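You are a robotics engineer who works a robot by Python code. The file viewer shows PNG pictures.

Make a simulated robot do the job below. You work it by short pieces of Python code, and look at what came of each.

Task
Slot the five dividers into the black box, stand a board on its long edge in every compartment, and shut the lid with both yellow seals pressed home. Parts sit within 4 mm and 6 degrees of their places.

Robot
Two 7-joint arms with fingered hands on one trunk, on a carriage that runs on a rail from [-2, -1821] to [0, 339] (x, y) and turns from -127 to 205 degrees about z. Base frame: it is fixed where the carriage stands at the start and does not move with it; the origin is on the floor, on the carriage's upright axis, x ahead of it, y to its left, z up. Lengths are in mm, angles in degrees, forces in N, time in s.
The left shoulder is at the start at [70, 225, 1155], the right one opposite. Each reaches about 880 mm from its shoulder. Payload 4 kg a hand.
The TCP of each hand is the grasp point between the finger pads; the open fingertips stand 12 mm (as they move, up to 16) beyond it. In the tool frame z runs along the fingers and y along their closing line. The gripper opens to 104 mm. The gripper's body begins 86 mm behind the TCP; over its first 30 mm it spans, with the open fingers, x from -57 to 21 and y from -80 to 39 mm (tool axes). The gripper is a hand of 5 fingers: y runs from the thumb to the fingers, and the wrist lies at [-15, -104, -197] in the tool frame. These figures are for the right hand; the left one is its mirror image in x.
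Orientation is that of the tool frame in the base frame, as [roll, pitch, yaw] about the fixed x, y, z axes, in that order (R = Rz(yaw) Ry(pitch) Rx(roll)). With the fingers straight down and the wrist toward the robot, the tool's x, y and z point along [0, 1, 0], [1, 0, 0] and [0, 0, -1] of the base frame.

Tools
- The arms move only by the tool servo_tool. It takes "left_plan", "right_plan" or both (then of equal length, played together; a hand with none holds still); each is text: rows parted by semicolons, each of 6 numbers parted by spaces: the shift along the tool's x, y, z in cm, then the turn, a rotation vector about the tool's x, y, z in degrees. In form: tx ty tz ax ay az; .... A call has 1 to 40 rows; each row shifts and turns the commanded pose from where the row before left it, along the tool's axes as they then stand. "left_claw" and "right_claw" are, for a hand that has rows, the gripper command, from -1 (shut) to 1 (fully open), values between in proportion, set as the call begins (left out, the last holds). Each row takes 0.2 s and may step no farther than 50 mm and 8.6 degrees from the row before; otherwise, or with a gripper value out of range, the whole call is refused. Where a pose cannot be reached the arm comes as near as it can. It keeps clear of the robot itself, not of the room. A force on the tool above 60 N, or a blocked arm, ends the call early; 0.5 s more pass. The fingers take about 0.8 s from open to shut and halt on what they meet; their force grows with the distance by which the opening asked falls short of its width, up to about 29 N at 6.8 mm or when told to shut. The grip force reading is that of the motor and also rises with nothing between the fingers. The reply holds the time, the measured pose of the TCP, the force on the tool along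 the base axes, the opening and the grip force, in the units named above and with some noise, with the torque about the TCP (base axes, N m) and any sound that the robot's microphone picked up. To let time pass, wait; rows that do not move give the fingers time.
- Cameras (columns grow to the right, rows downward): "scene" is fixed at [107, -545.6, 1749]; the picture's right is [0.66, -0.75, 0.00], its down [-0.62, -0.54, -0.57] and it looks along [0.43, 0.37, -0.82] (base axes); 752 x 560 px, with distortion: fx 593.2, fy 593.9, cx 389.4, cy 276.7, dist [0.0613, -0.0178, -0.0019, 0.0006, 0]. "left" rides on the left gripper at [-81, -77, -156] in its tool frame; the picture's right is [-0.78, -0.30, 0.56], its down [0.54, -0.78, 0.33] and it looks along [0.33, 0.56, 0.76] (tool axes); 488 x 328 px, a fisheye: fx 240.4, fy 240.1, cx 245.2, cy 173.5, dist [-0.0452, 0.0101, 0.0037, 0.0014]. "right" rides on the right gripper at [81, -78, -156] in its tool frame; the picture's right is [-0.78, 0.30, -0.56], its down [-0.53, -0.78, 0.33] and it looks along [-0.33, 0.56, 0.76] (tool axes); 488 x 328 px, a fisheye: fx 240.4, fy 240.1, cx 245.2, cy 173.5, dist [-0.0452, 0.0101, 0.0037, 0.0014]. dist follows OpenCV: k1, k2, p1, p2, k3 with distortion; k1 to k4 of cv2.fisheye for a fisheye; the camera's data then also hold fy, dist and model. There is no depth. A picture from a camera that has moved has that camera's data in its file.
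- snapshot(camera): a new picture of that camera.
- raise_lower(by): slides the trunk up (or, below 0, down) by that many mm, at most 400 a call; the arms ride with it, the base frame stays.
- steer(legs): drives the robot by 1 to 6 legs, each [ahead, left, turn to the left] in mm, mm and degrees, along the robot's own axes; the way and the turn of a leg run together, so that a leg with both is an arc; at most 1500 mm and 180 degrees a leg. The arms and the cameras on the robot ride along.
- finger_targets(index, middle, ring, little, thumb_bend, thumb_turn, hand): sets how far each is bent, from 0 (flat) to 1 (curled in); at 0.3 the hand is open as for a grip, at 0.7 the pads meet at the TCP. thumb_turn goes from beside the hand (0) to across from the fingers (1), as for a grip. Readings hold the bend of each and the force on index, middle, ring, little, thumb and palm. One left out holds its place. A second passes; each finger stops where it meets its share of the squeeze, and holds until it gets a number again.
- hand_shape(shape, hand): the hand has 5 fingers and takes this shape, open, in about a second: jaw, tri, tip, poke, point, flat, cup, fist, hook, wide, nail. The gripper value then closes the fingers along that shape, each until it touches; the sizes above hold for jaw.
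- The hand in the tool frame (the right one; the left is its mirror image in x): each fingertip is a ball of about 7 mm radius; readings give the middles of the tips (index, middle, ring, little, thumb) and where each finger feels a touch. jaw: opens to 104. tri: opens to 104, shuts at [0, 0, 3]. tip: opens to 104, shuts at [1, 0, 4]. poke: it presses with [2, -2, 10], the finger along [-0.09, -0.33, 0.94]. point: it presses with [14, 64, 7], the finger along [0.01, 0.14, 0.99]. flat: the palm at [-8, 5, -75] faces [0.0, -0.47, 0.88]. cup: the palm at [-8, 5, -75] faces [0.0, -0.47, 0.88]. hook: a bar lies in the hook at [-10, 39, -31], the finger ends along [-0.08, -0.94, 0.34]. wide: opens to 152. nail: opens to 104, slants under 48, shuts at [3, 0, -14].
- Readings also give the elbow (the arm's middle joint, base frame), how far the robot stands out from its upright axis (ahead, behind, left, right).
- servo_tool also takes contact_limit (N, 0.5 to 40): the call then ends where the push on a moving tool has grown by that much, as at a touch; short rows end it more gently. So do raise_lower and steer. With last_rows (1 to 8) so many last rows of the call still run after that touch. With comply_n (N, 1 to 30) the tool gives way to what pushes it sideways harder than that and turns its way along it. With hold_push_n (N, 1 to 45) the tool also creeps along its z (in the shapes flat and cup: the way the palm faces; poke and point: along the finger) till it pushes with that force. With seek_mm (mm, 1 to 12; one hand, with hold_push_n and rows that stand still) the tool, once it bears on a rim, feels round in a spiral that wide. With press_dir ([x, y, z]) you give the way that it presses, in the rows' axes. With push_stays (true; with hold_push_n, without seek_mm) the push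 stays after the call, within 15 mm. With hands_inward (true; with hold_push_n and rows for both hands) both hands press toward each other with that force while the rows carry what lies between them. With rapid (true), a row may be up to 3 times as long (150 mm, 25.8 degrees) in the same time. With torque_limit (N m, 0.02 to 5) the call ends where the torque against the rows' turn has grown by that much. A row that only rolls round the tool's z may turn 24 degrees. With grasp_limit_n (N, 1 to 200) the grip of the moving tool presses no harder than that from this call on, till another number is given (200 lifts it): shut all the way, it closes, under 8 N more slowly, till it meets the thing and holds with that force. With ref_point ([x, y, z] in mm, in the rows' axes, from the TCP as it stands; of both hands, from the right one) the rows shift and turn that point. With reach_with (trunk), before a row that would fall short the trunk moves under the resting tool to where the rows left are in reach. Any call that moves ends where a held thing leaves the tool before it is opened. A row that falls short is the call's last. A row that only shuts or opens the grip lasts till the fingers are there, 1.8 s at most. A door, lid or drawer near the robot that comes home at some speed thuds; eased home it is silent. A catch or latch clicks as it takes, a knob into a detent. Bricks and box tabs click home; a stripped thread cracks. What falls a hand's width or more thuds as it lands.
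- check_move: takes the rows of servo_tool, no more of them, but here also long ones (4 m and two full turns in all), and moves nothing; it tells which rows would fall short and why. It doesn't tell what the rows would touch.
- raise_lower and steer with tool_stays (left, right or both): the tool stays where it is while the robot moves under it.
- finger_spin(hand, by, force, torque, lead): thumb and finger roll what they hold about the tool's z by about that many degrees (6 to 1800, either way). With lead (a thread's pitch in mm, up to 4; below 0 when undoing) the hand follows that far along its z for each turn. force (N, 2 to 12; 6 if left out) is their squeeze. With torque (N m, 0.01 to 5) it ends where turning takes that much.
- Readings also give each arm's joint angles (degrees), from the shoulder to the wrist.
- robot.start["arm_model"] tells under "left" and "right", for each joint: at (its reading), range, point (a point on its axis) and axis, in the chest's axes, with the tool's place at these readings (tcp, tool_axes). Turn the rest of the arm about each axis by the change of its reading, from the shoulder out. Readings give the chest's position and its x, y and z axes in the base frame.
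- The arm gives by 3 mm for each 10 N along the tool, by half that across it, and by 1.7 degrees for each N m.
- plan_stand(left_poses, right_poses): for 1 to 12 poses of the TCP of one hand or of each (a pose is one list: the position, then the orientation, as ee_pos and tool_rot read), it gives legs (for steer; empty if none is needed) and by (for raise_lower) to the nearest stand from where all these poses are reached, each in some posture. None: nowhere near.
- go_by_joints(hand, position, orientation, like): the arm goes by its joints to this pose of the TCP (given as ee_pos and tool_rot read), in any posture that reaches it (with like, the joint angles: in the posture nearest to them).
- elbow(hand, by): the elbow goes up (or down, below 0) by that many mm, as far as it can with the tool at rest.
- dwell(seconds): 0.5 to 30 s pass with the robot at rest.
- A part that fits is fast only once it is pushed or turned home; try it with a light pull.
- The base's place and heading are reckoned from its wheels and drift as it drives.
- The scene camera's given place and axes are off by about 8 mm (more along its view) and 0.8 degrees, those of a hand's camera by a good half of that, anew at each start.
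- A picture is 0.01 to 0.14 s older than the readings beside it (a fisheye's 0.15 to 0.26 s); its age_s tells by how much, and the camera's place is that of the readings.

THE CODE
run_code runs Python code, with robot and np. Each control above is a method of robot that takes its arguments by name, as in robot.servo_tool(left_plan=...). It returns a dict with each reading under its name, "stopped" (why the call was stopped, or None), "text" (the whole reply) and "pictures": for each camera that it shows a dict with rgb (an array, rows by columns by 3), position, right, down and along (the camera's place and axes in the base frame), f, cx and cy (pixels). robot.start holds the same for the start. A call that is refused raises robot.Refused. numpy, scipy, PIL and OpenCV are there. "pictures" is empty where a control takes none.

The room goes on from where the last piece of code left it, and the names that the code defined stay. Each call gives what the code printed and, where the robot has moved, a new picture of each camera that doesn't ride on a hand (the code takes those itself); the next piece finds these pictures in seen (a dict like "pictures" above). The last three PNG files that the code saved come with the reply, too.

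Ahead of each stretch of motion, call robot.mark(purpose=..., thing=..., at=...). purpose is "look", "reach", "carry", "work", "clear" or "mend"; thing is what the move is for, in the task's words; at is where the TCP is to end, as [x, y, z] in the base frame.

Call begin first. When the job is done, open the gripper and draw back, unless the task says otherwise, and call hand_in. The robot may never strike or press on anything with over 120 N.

Request:
begin()

```text
The code runs in /workdir/runs/start0.
time: 0.0
left_ee_pos: [488.6, 39.1, 1077.1]
left_tool_rot: [180.0, 0.1, 90.2]
left_contact_force: [-0.3, -1.1, 0.0]
left_ft_torque: [-0.02, -0.02, -0.01]
left_grip_width: 103.5
left_grasp_force: 0.0
left_shape: jaw
left_bend: [0.3, 0.3, 0.3, 0.3, 0.3, 0.97]
left_finger forces: [0.1, 0.0, 0.0, 0.0, 0.0, 0.0]
left_fingertips: [[-6.0, 58.0, 3.3], [11.3, 58.9, 4.4], [27.6, 60.1, 0.1], [43.3, 57.5, -18.6], [-0.2, -58.7, 1.5]]
left_joint angles: [99.7, 28.0, -77.9, 117.3, 67.9, -99.5, 84.9]
left_elbow: [375.3, 366.1, 1208.6]
right_ee_pos: [382.6, -353.3, 1057.7]
right_tool_rot: [-180.0, 0.0, 90.0]
right_contact_force: [-0.4, -0.2, 1.0]
right_ft_torque: [0.02, -0.02, -0.01]
right_grip_width: 103.4
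right_grasp_force: 0.1
right_shape: jaw
right_bend: [0.3, 0.3, 0.3, 0.3, 0.3, 0.97]
right_finger forces: [0.0, 0.0, 0.0, 0.1, 0.0, 0.0]
right_fingertips: [[5.1, 58.0, 3.3], [-10.6, 59.4, 3.6], [-28.0, 59.7, 0.1], [-43.1, 58.0, -19.5], [-0.4, -59.9, 2.4]]
right_joint angles: [10.9, 69.7, 25.5, 138.4, -103.8, 102.1, -141.9]
right_elbow: [108.8, -546.6, 1052.7]
trunk travel left (down, up): [-650.0, 290.0]
robot x, y, heading: [-1.3, 0.2, 0.1]
stands out: [565.0, 228.0, 559.0, 2041.0]
chest position: [-0.7, 0.6, 1155.0]
chest axes: [[1.0, 0.0, 0.0], [0.0, 1.0, 0.0], [0.0, 0.0, 1.0]]
at 0 s; pictures: scene
```

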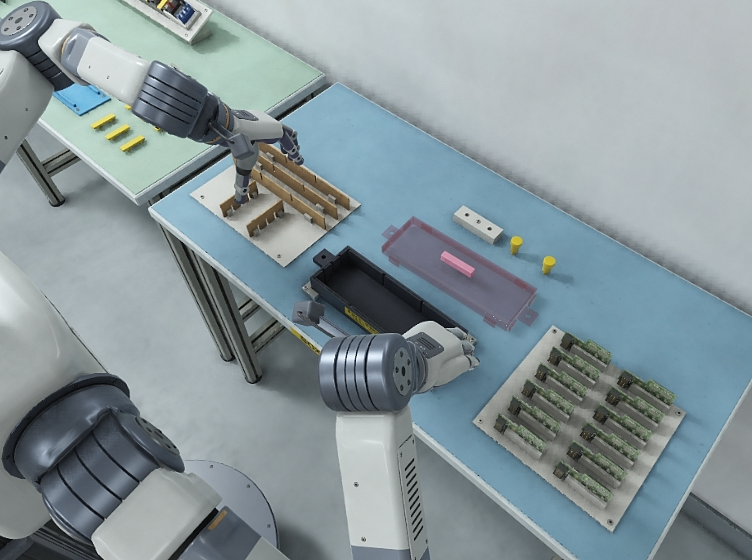

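```python
import numpy as np, cv2, os, json
from PIL import Image
print(robot.start.keys())
print(robot.start['arm_model'])
S={}
for c in ['scene','left','right']:
    r=robot.snapshot(camera=c)
    p=r['pictures'][c]; S[c]=p
    print(c,{k:v for k,v in p.items() if k!='rgb'})
def save(img,name,scale=1,crop=None):
    if crop is not None:
        x0,y0,x1,y1=crop; img=img[y0:y1,x0:x1]
    im=cv2.resize(np.ascontiguousarray(img),None,fx=scale,fy=scale,interpolation=cv2.INTER_CUBIC)
    Image.fromarray(im).save(name)
save(S['scene']['rgb'],'s.png',2)
save(S['left']['rgb'],'l.png',2.5)
save(S['right']['rgb'],'r.png',2.5)
print(os.getcwd(), os.listdir('.'))
```

```text
dict_keys(['stopped', 'text', 'time', 'left_ee_pos', 'left_tool_rot', 'left_contact_force', 'left_ft_torque', 'left_grip_width', 'left_grasp_force', 'left_shape', 'left_bend', 'left_finger forces', 'left_fingertips', 'left_joint angles', 'left_elbow', 'right_ee_pos', 'right_tool_rot', 'right_contact_force', 'right_ft_torque', 'right_grip_width', 'right_grasp_force', 'right_shape', 'right_bend', 'right_finger forces', 'right_fingertips', 'right_joint angles', 'right_elbow', 'trunk travel left (down, up)', 'robot x, y, heading', 'stands out', 'chest position', 'chest axes', 'pictures', 'arm_model'])
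{'left': {'at': [99.67, 28.03, -77.85, 117.3, 67.95, -99.47, 84.91], 'range': [[-66.0, 170.0], [-23.0, 147.0], [-147.0, 147.0], [2.0, 144.0], [-164.0, 164.0], [-115.0, 115.0], [-172.0, 172.0]], 'point': [[70.0, 155.0, 0.0], [70.0, 225.0, 0.0], [158.7, 272.9, 15.1], [374.2, 367.5, 56.1], [390.6, 267.4, 80.3], [384.5, 53.6, 120.5], [417.5, 53.6, 76.6]], 'axis': [[0.0, -1.0, 0.0], [-0.168, 0.0, 0.9858], [-0.8702, -0.4699, -0.1483], [0.2617, -0.1857, -0.9471], [0.0281, 0.9824, -0.1849], [-0.7959, -0.0899, -0.5988], [-0.6012, 0.0002, 0.7991]], 'slides': [False, False, False, False, False, False, False], 'tcp': [488.8, 38.5, -76.8], 'tool_axes': [[-0.0009, 1.0, -0.0009], [1.0, 0.0009, -0.0008], [-0.0008, -0.0009, -1.0]]}, 'right': {'at': [10.91, 69.71, 25.48, 138.43, -103.76, 102.12, -141.94], 'range': [[-66.0, 170.0], [-23.0, 147.0], [-147.0, 147.0], [2.0, 144.0], [-164.0, 164.0], [-115.0, 115.0], [-172.0, 172.0]], 'point': [[70.0, -155.0, 0.0], [70.0, -225.0, 0.0], [76.7, -320.7, -34.7], [108.5, -546.9, -104.4], [171.5, -499.9, -35.8], [277.8, -368.7, 101.5], [310.9, -368.7, 57.5]], 'axis': [[0.0, -1.0, 0.0], [-0.9819, 0.0, -0.1892], [0.0656, -0.938, -0.3404], [-0.5827, -0.313, 0.75], [0.4885, 0.6027, 0.631], [-0.4923, 0.7874, -0.371], [0.6018, 0.0, -0.7986]], 'slides': [False, False, False, False, False, False, False], 'tcp': [382.2, -353.7, -95.8], 'tool_axes': [[0.0001, 1.0, 0.0001], [1.0, -0.0001, 0.0], [0.0, 0.0001, -1.0]]}}
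scene {'position': array([ 107. , -545.6, 1749. ]), 'right': array([ 0.6562, -0.7546,  0.    ]), 'down': array([-0.6201, -0.5392, -0.5699]), 'along': array([ 0.43  ,  0.374 , -0.8217]), 'f': 593.2, 'cx': 389.4, 'cy': 276.7, 'fy': 593.9, 'dist': array([ 0.0613, -0.0178, -0.0019,  0.0006,  0.    ]), 'model': 'radial', 'age_s': 0.078}
left {'position': array([ 412.5,  -42.8, 1233.9]), 'right': array([-0.2954, -0.7772, -0.5557]), 'down': array([-0.778 ,  0.5332, -0.3323]), 'along': array([ 0.5546,  0.3342, -0.7621]), 'f': 240.4, 'cx': 245.2, 'cy': 173.5, 'fy': 240.1, 'dist': array([-0.0452,  0.0101,  0.0037,  0.0014]), 'model': 'fisheye', 'age_s': 0.203}
right {'position': array([ 304.7, -272.2, 1215.4]), 'right': array([ 0.296, -0.776,  0.557]), 'down': array([-0.7767, -0.535 , -0.3325]), 'along': array([ 0.556 , -0.3342, -0.761 ]), 'f': 240.4, 'cx': 245.2, 'cy': 173.5, 'fy': 240.1, 'dist': array([-0.0452,  0.0101,  0.0037,  0.0014]), 'model': 'fisheye', 'age_s': 0.2}
/workdir/runs/start0 ['now.json', '.link', 'r.png', '.new', '.mark', 's.png', '.shown', 'l.png', 'printed.txt', 'pics']
at 0 s; pictures: s.png, l.png, r.png
```

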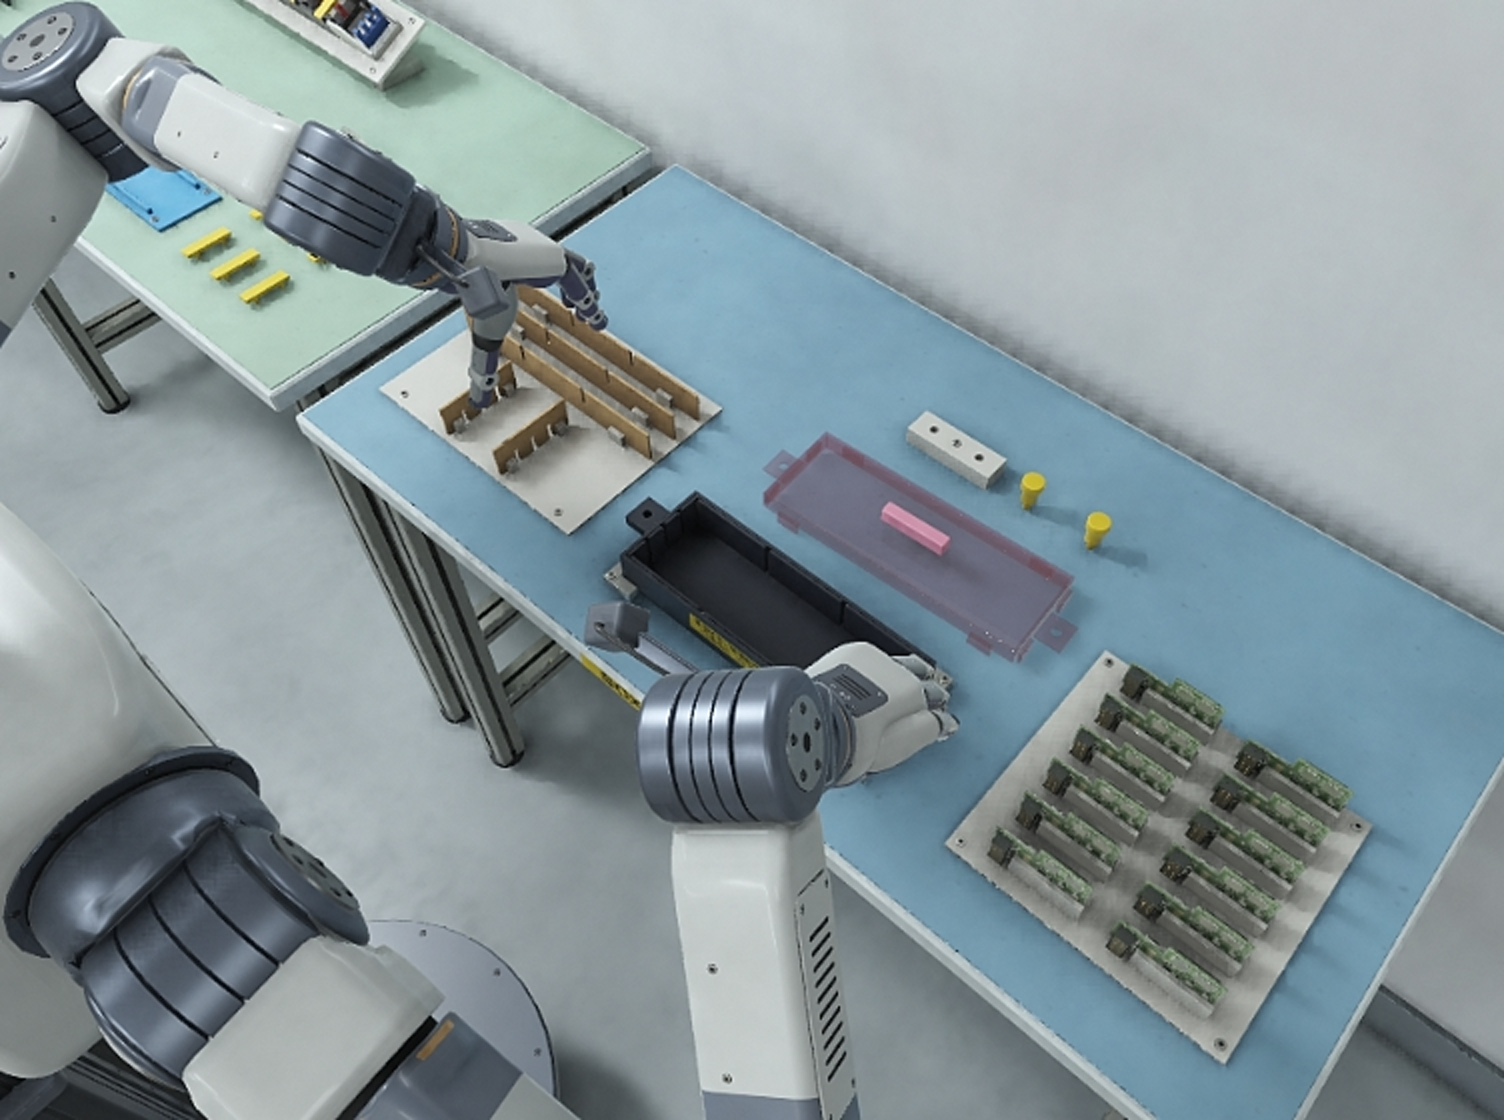

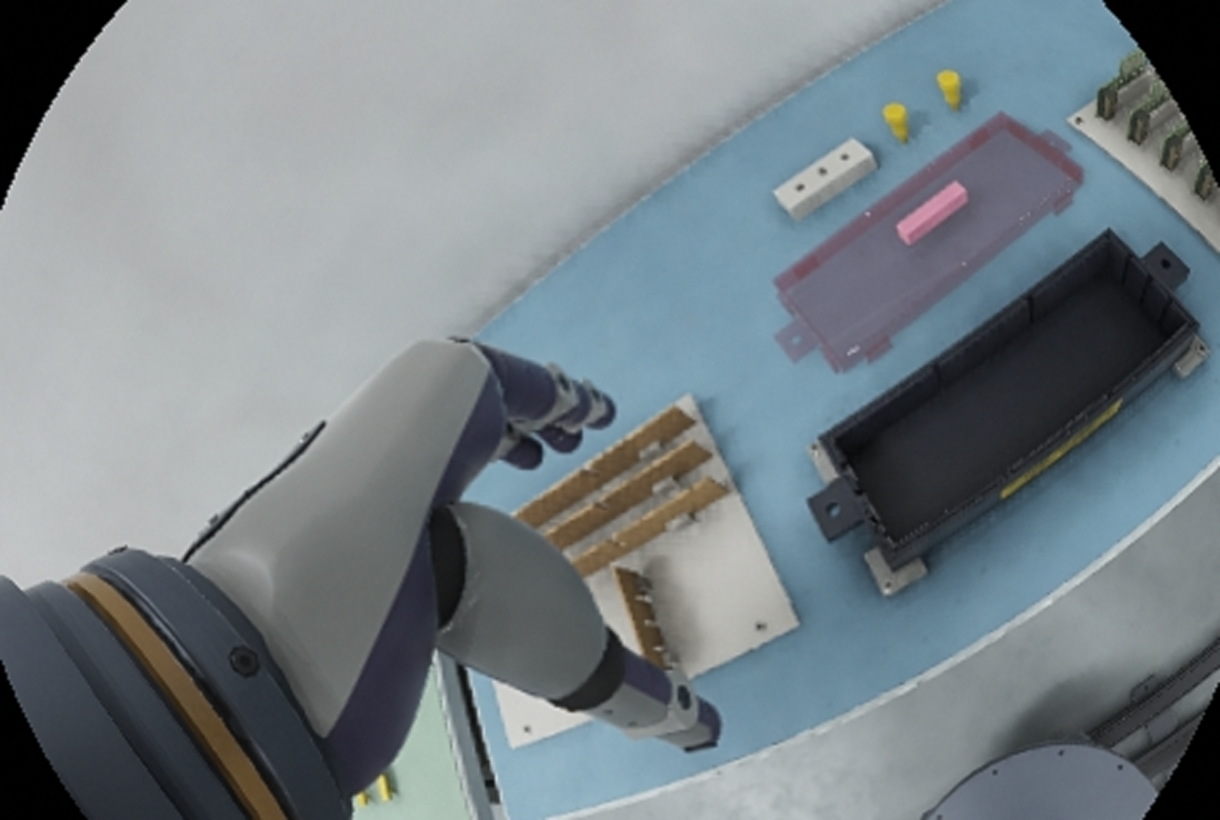

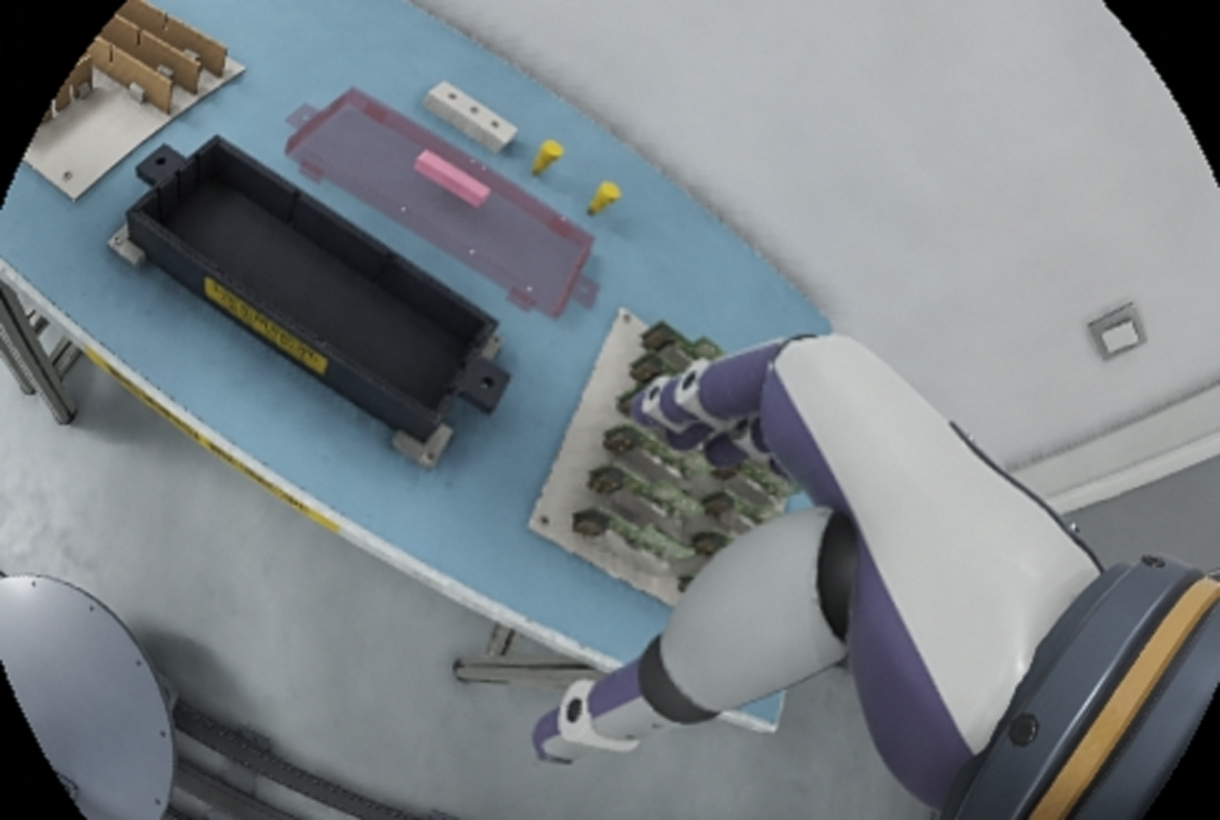

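```python
from scipy.spatial.transform import Rotation as Rot
from scipy.optimize import least_squares
def snap(c,n=6):
    ps=[]
    for i in range(n):
        r=robot.snapshot(camera=c); ps.append(r['pictures'][c])
    p=dict(ps[-1]); 
    p['rgb']=np.clip(np.mean([q['rgb'].astype(np.float32) for q in ps],0)+.5,0,255).astype(np.uint8)
    for k in ['position','right','down','along']:
        p[k]=np.mean([q[k] for q in ps],0)
    p['cam']=c
    if c!='scene':
        p['ee']=np.array(r[c+'_ee_pos']); p['rot']=np.array(r[c+'_tool_rot'])
    return p
def camR(p):
    M=np.array([p['right'],p['down'],p['along']]); u,s,vt=np.linalg.svd(M); return u@vt
def proj(p,X):
    X=np.atleast_2d(np.array(X,float)); Y=(X-p['position'])@camR(p).T
    a=Y[:,0]/Y[:,2]; b=Y[:,1]/Y[:,2]; d=p['dist']
    if p['model']=='fisheye':
        rr=np.hypot(Y[:,0],Y[:,1])+1e-12; th=np.arctan2(rr,Y[:,2])
        td=th*(1+d[0]*th**2+d[1]*th**4+d[2]*th**6+d[3]*th**8)
        x=Y[:,0]/rr*td; y=Y[:,1]/rr*td
    else:
        r2=a*a+b*b; k=1+d[0]*r2+d[1]*r2**2+d[4]*r2**3
        x=a*k+2*d[2]*a*b+d[3]*(r2+2*a*a); y=b*k+d[2]*(r2+2*b*b)+2*d[3]*a*b
    return np.c_[p['f']*x+p['cx'],p['fy']*y+p['cy']]
def ray(p,uv):
    uv=np.atleast_2d(np.array(uv,float)); K=np.array([[p['f'],0,p['cx']],[0,p['fy'],p['cy']],[0,0,1]])
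    if p['model']=='fisheye':
        x=(uv[:,0]-p['cx'])/p['f']; y=(uv[:,1]-p['cy'])/p['fy']; td=np.hypot(x,y)+1e-12; th=td.copy(); d=p['dist']
        for i in range(20):
            f=th*(1+d[0]*th**2+d[1]*th**4+d[2]*th**6+d[3]*th**8)-td
            df=1+3*d[0]*th**2+5*d[1]*th**4+7*d[2]*th**6+9*d[3]*th**8
            th-=f/df
        v=np.c_[np.sin(th)*x/td,np.sin(th)*y/td,np.cos(th)]
    else:
        n=cv2.undistortPoints(uv.reshape(-1,1,2),K,p['dist']).reshape(-1,2); v=np.c_[n,np.ones(len(n))]
        v/=np.linalg.norm(v,axis=1)[:,None]
    return v@camR(p)
def onz(p,uv,z):
    d=ray(p,uv); t=(z-p['position'][2])/d[:,2]; return p['position']+d*t[:,None]
def tri(obs):
    A=np.zeros((3,3)); b=np.zeros(3)
    for p,uv in obs:
        d=ray(p,uv)[0]; M=np.eye(3)-np.outer(d,d); A+=M; b+=M@p['position']
    X=np.linalg.solve(A,b)
    return X,[np.round(proj(p,X)[0]-uv,1) for p,uv in obs]
def view(p,name,crop=None,scale=4,gamma=1.0,pts=None,lines=None,grid=10):
    img=p['rgb']; 
    if crop is None: crop=(0,0,img.shape[1],img.shape[0])
    x0,y0,x1,y1=crop; x0=max(0,x0);y0=max(0,y0);x1=min(img.shape[1],x1);y1=min(img.shape[0],y1)
    im=img[y0:y1,x0:x1].astype(np.float32)
    im=cv2.resize(im,None,fx=scale,fy=scale,interpolation=cv2.INTER_CUBIC)
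    im=(np.clip(im/255,0,1)**gamma*255).astype(np.uint8).copy()
    T=lambda u,v:((u-x0+.5)*scale-.5,(v-y0+.5)*scale-.5)
    if grid:
        for u in range((x0//grid+1)*grid,x1,grid):
            X=int(round(T(u,0)[0])); cv2.line(im,(X,0),(X,8),(255,0,0),1)
            if u%(2*grid)==0: cv2.putText(im,str(u),(X-12,20),0,.4,(255,0,0),1)
        for v in range((y0//grid+1)*grid,y1,grid):
            Y=int(round(T(0,v)[1])); cv2.line(im,(0,Y),(8,Y),(255,0,0),1)
            if v%(2*grid)==0: cv2.putText(im,str(v),(10,Y+4),0,.4,(255,0,0),1)
    if lines is not None:
        for L in lines:
            L=np.array(L,float); Q=np.concatenate([np.linspace(L[i],L[i+1],12) for i in range(len(L)-1)])
            uv=proj(p,Q); q=np.array([T(*a) for a in uv])
            cv2.polylines(im,[np.round(q*16).astype(np.int32)],False,(0,255,0),1,cv2.LINE_AA,4)
    if pts is not None:
        for a in proj(p,pts):
            q=T(*a); cv2.circle(im,(int(round(q[0]*16)),int(round(q[1]*16))),32,(255,0,255),-1,cv2.LINE_AA,4)
    Image.fromarray(im).save(name)
S0={c:snap(c,10) for c in ['scene','left','right']}
view(S0['scene'],'a.png',(180,130,380,280),7)
view(S0['scene'],'b.png',(290,190,570,370),5,0.7)
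view(S0['scene'],'c.png',(465,315,695,540),6)
```

```text
Traceback (most recent call last):
  File "code2", line 74, in <module>
    S0={c:snap(c,10) for c in ['scene','left','right']}
          ~~~~^^^^^^
  File "code2", line 14, in snap
    p['ee']=np.array(r[c+'_ee_pos']); p['rot']=np.array(r[c+'_tool_rot'])
                     ~^^^^^^^^^^^^^
KeyError: 'left_ee_pos'
at 0 s; pictures: none, as the robot has not moved
```

```python
print(r.keys(), r['text'])
LAST=dict(robot.start)
def snap(c,n=6):
    ps=[]
    for i in range(n):
        r=robot.snapshot(camera=c); ps.append(r['pictures'][c])
    p=dict(ps[-1]); 
    p['rgb']=np.clip(np.mean([q['rgb'].astype(np.float32) for q in ps],0)+.5,0,255).astype(np.uint8)
    for k in ['position','right','down','along']:
        p[k]=np.mean([q[k] for q in ps],0)
    p['cam']=c
    if c!='scene':
        p['ee']=np.array(LAST[c+'_ee_pos']); p['rot']=np.array(LAST[c+'_tool_rot'])
    return p
S0={c:snap(c,10) for c in ['scene','left','right']}
view(S0['scene'],'a.png',(180,130,380,280),7)
view(S0['scene'],'b.png',(290,190,570,370),5,0.7)
view(S0['scene'],'c.png',(465,315,695,540),6)
```

```text
dict_keys(['stopped', 'text', 'taken', 'pictures']) taken
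at 0 s; pictures: a.png, b.png, c.png
```

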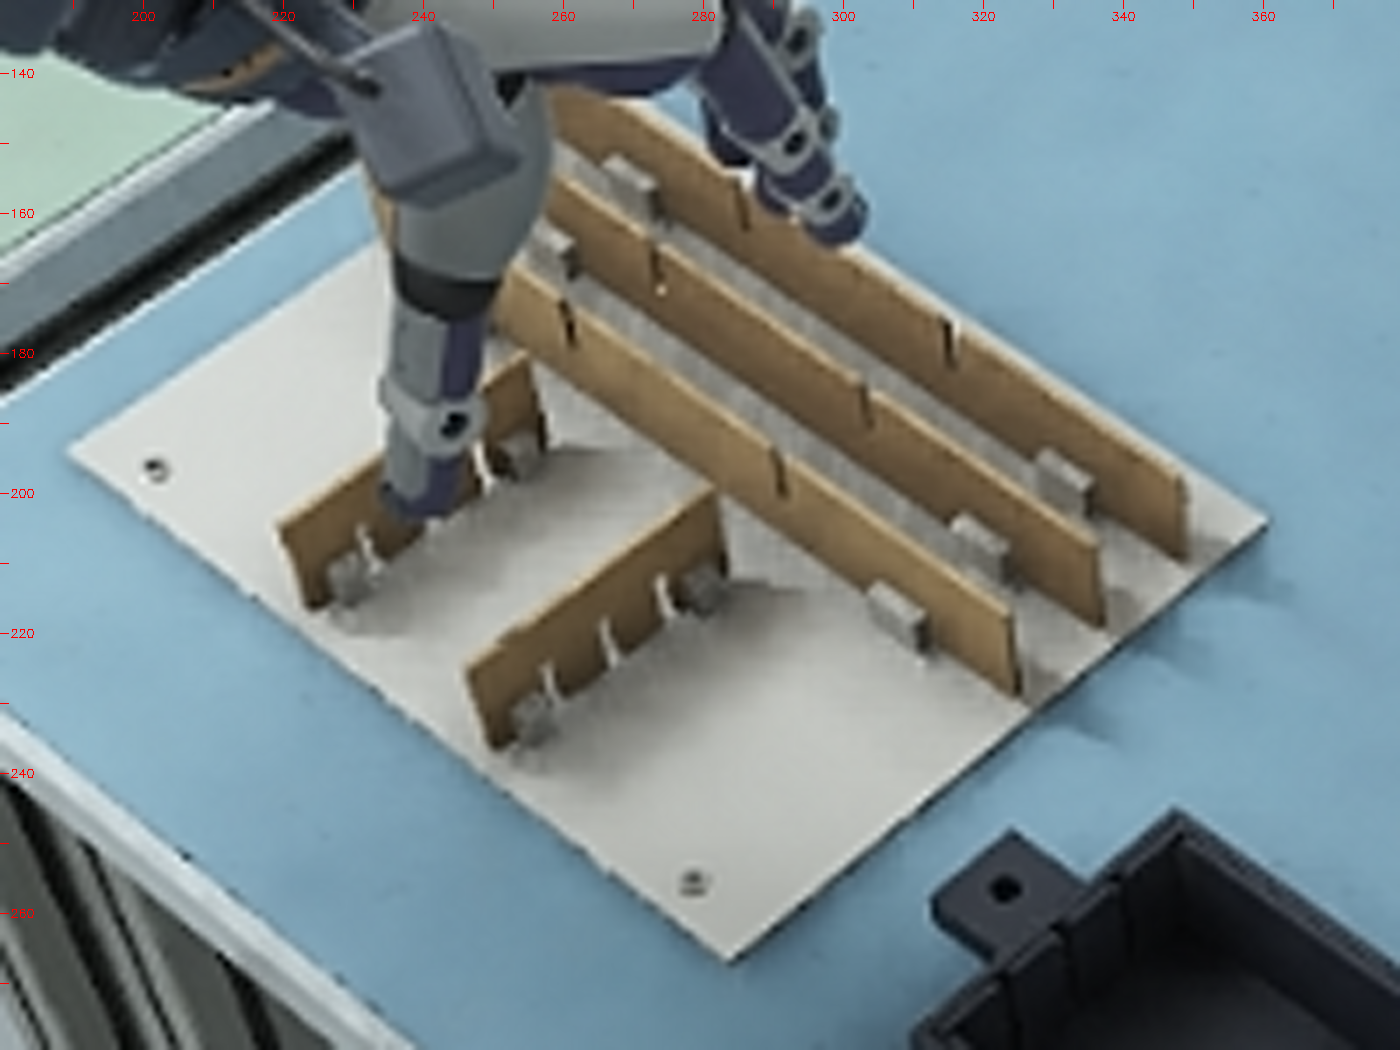

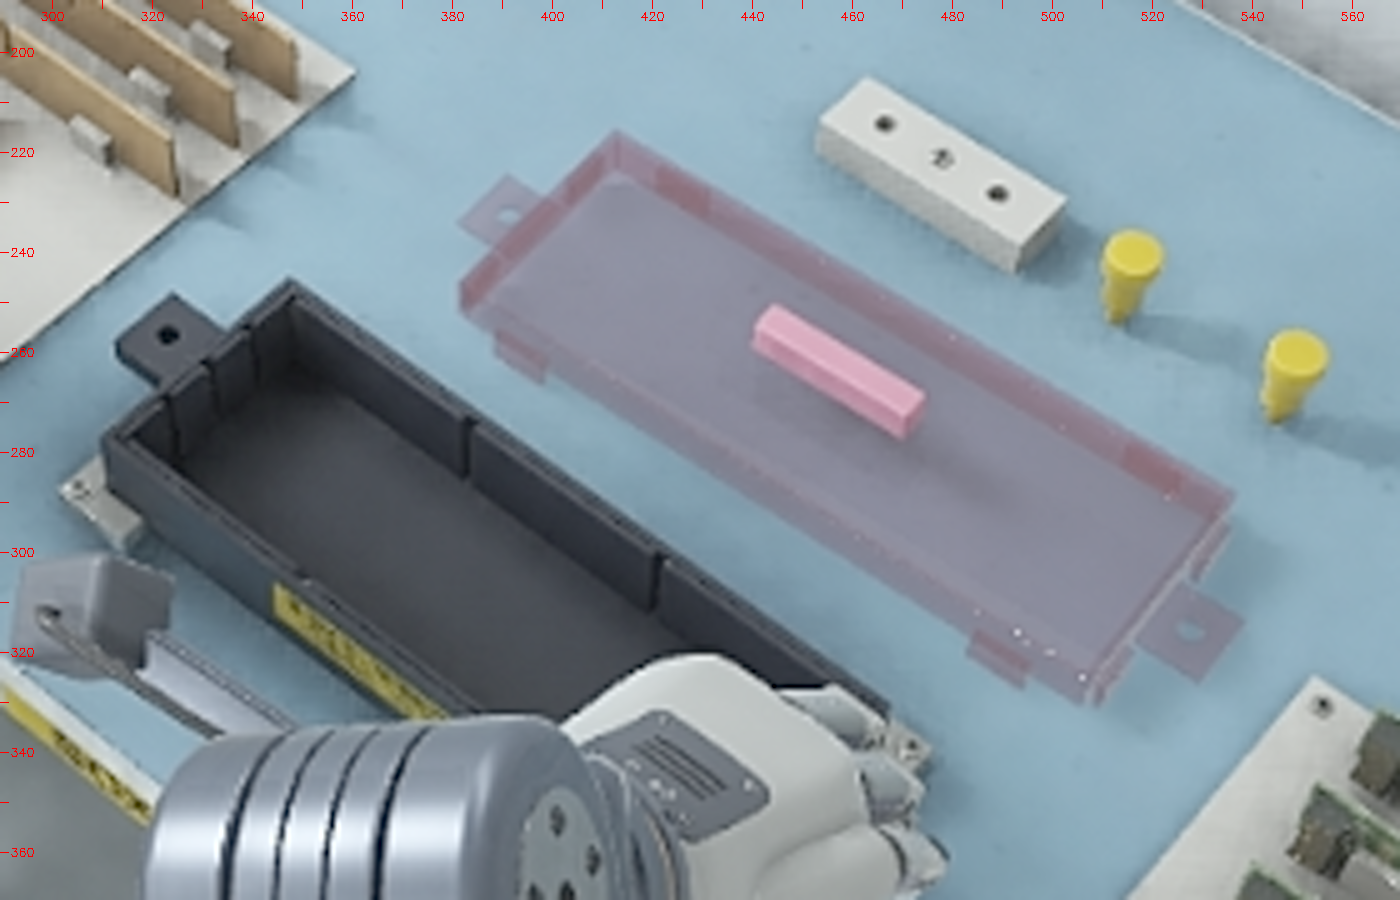

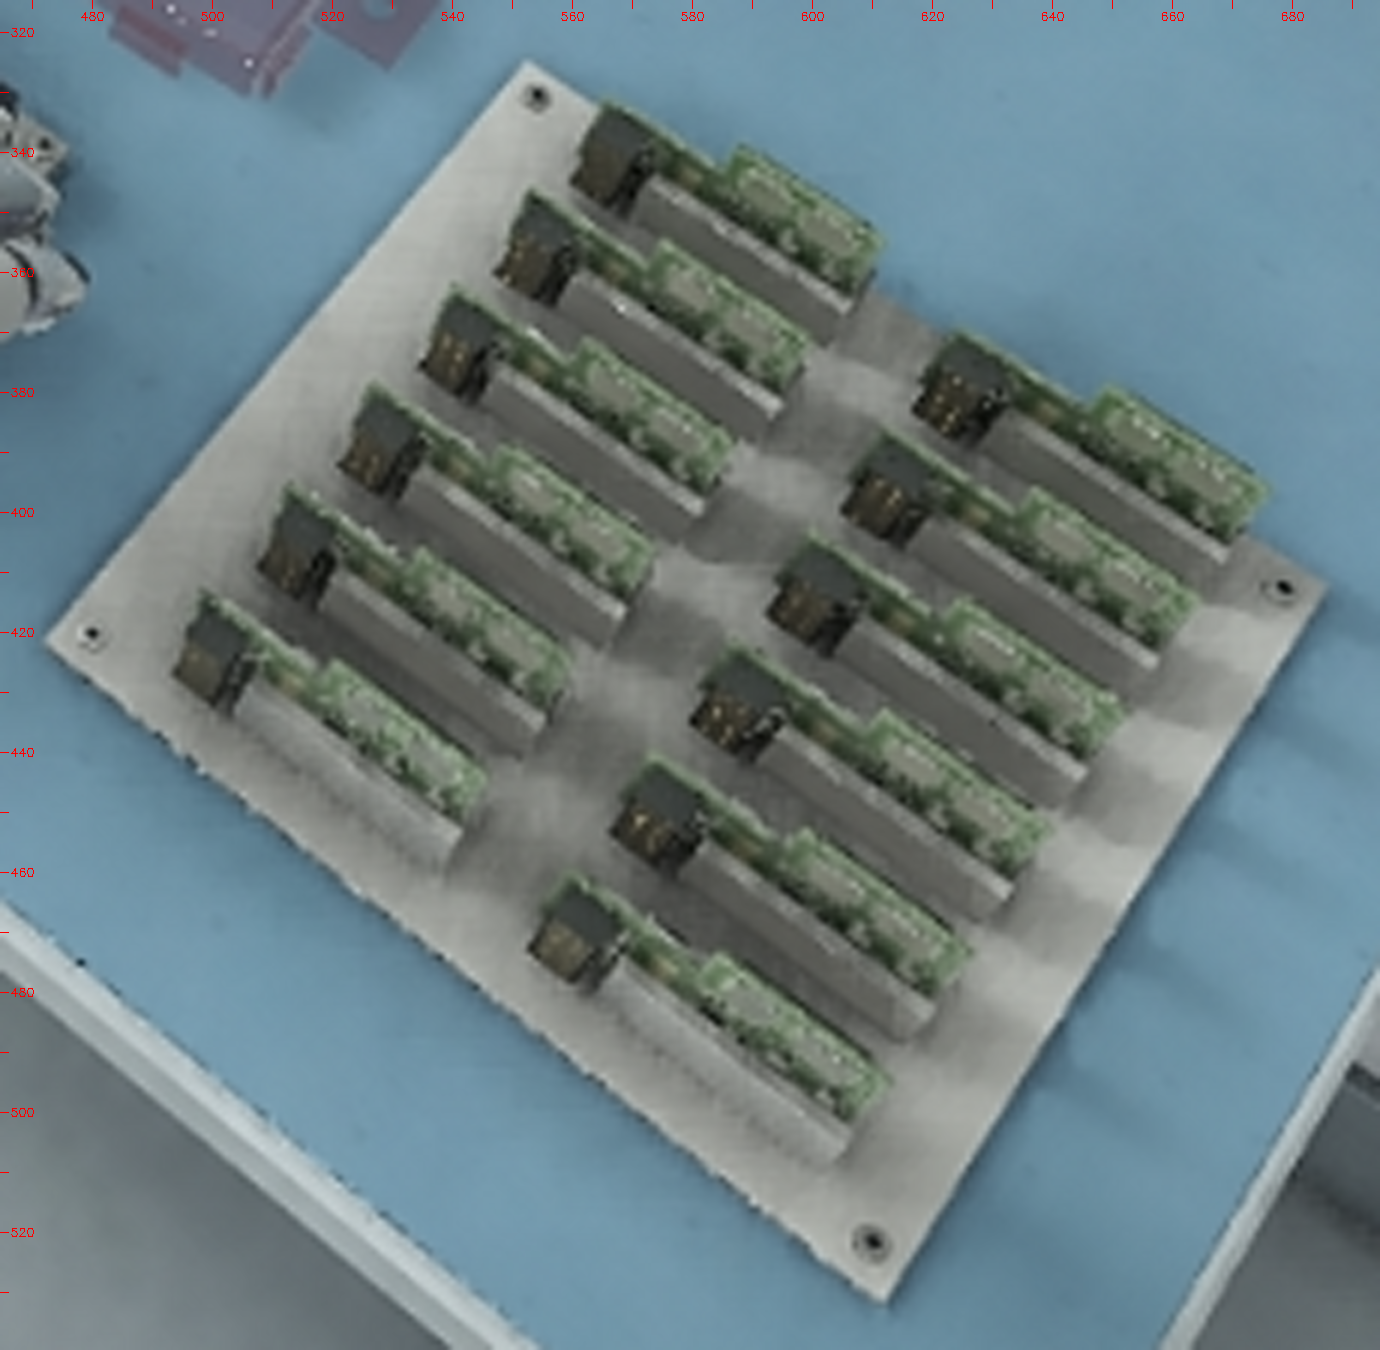

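```python
view(S0['left'],'a.png',(290,10,488,250),6,0.7)
view(S0['left'],'b.png',(180,140,340,310),7,0.9)
view(S0['right'],'c.png',(0,0,260,220),6,0.7)
```

```text
at 0 s; pictures: a.png, b.png, c.png
```

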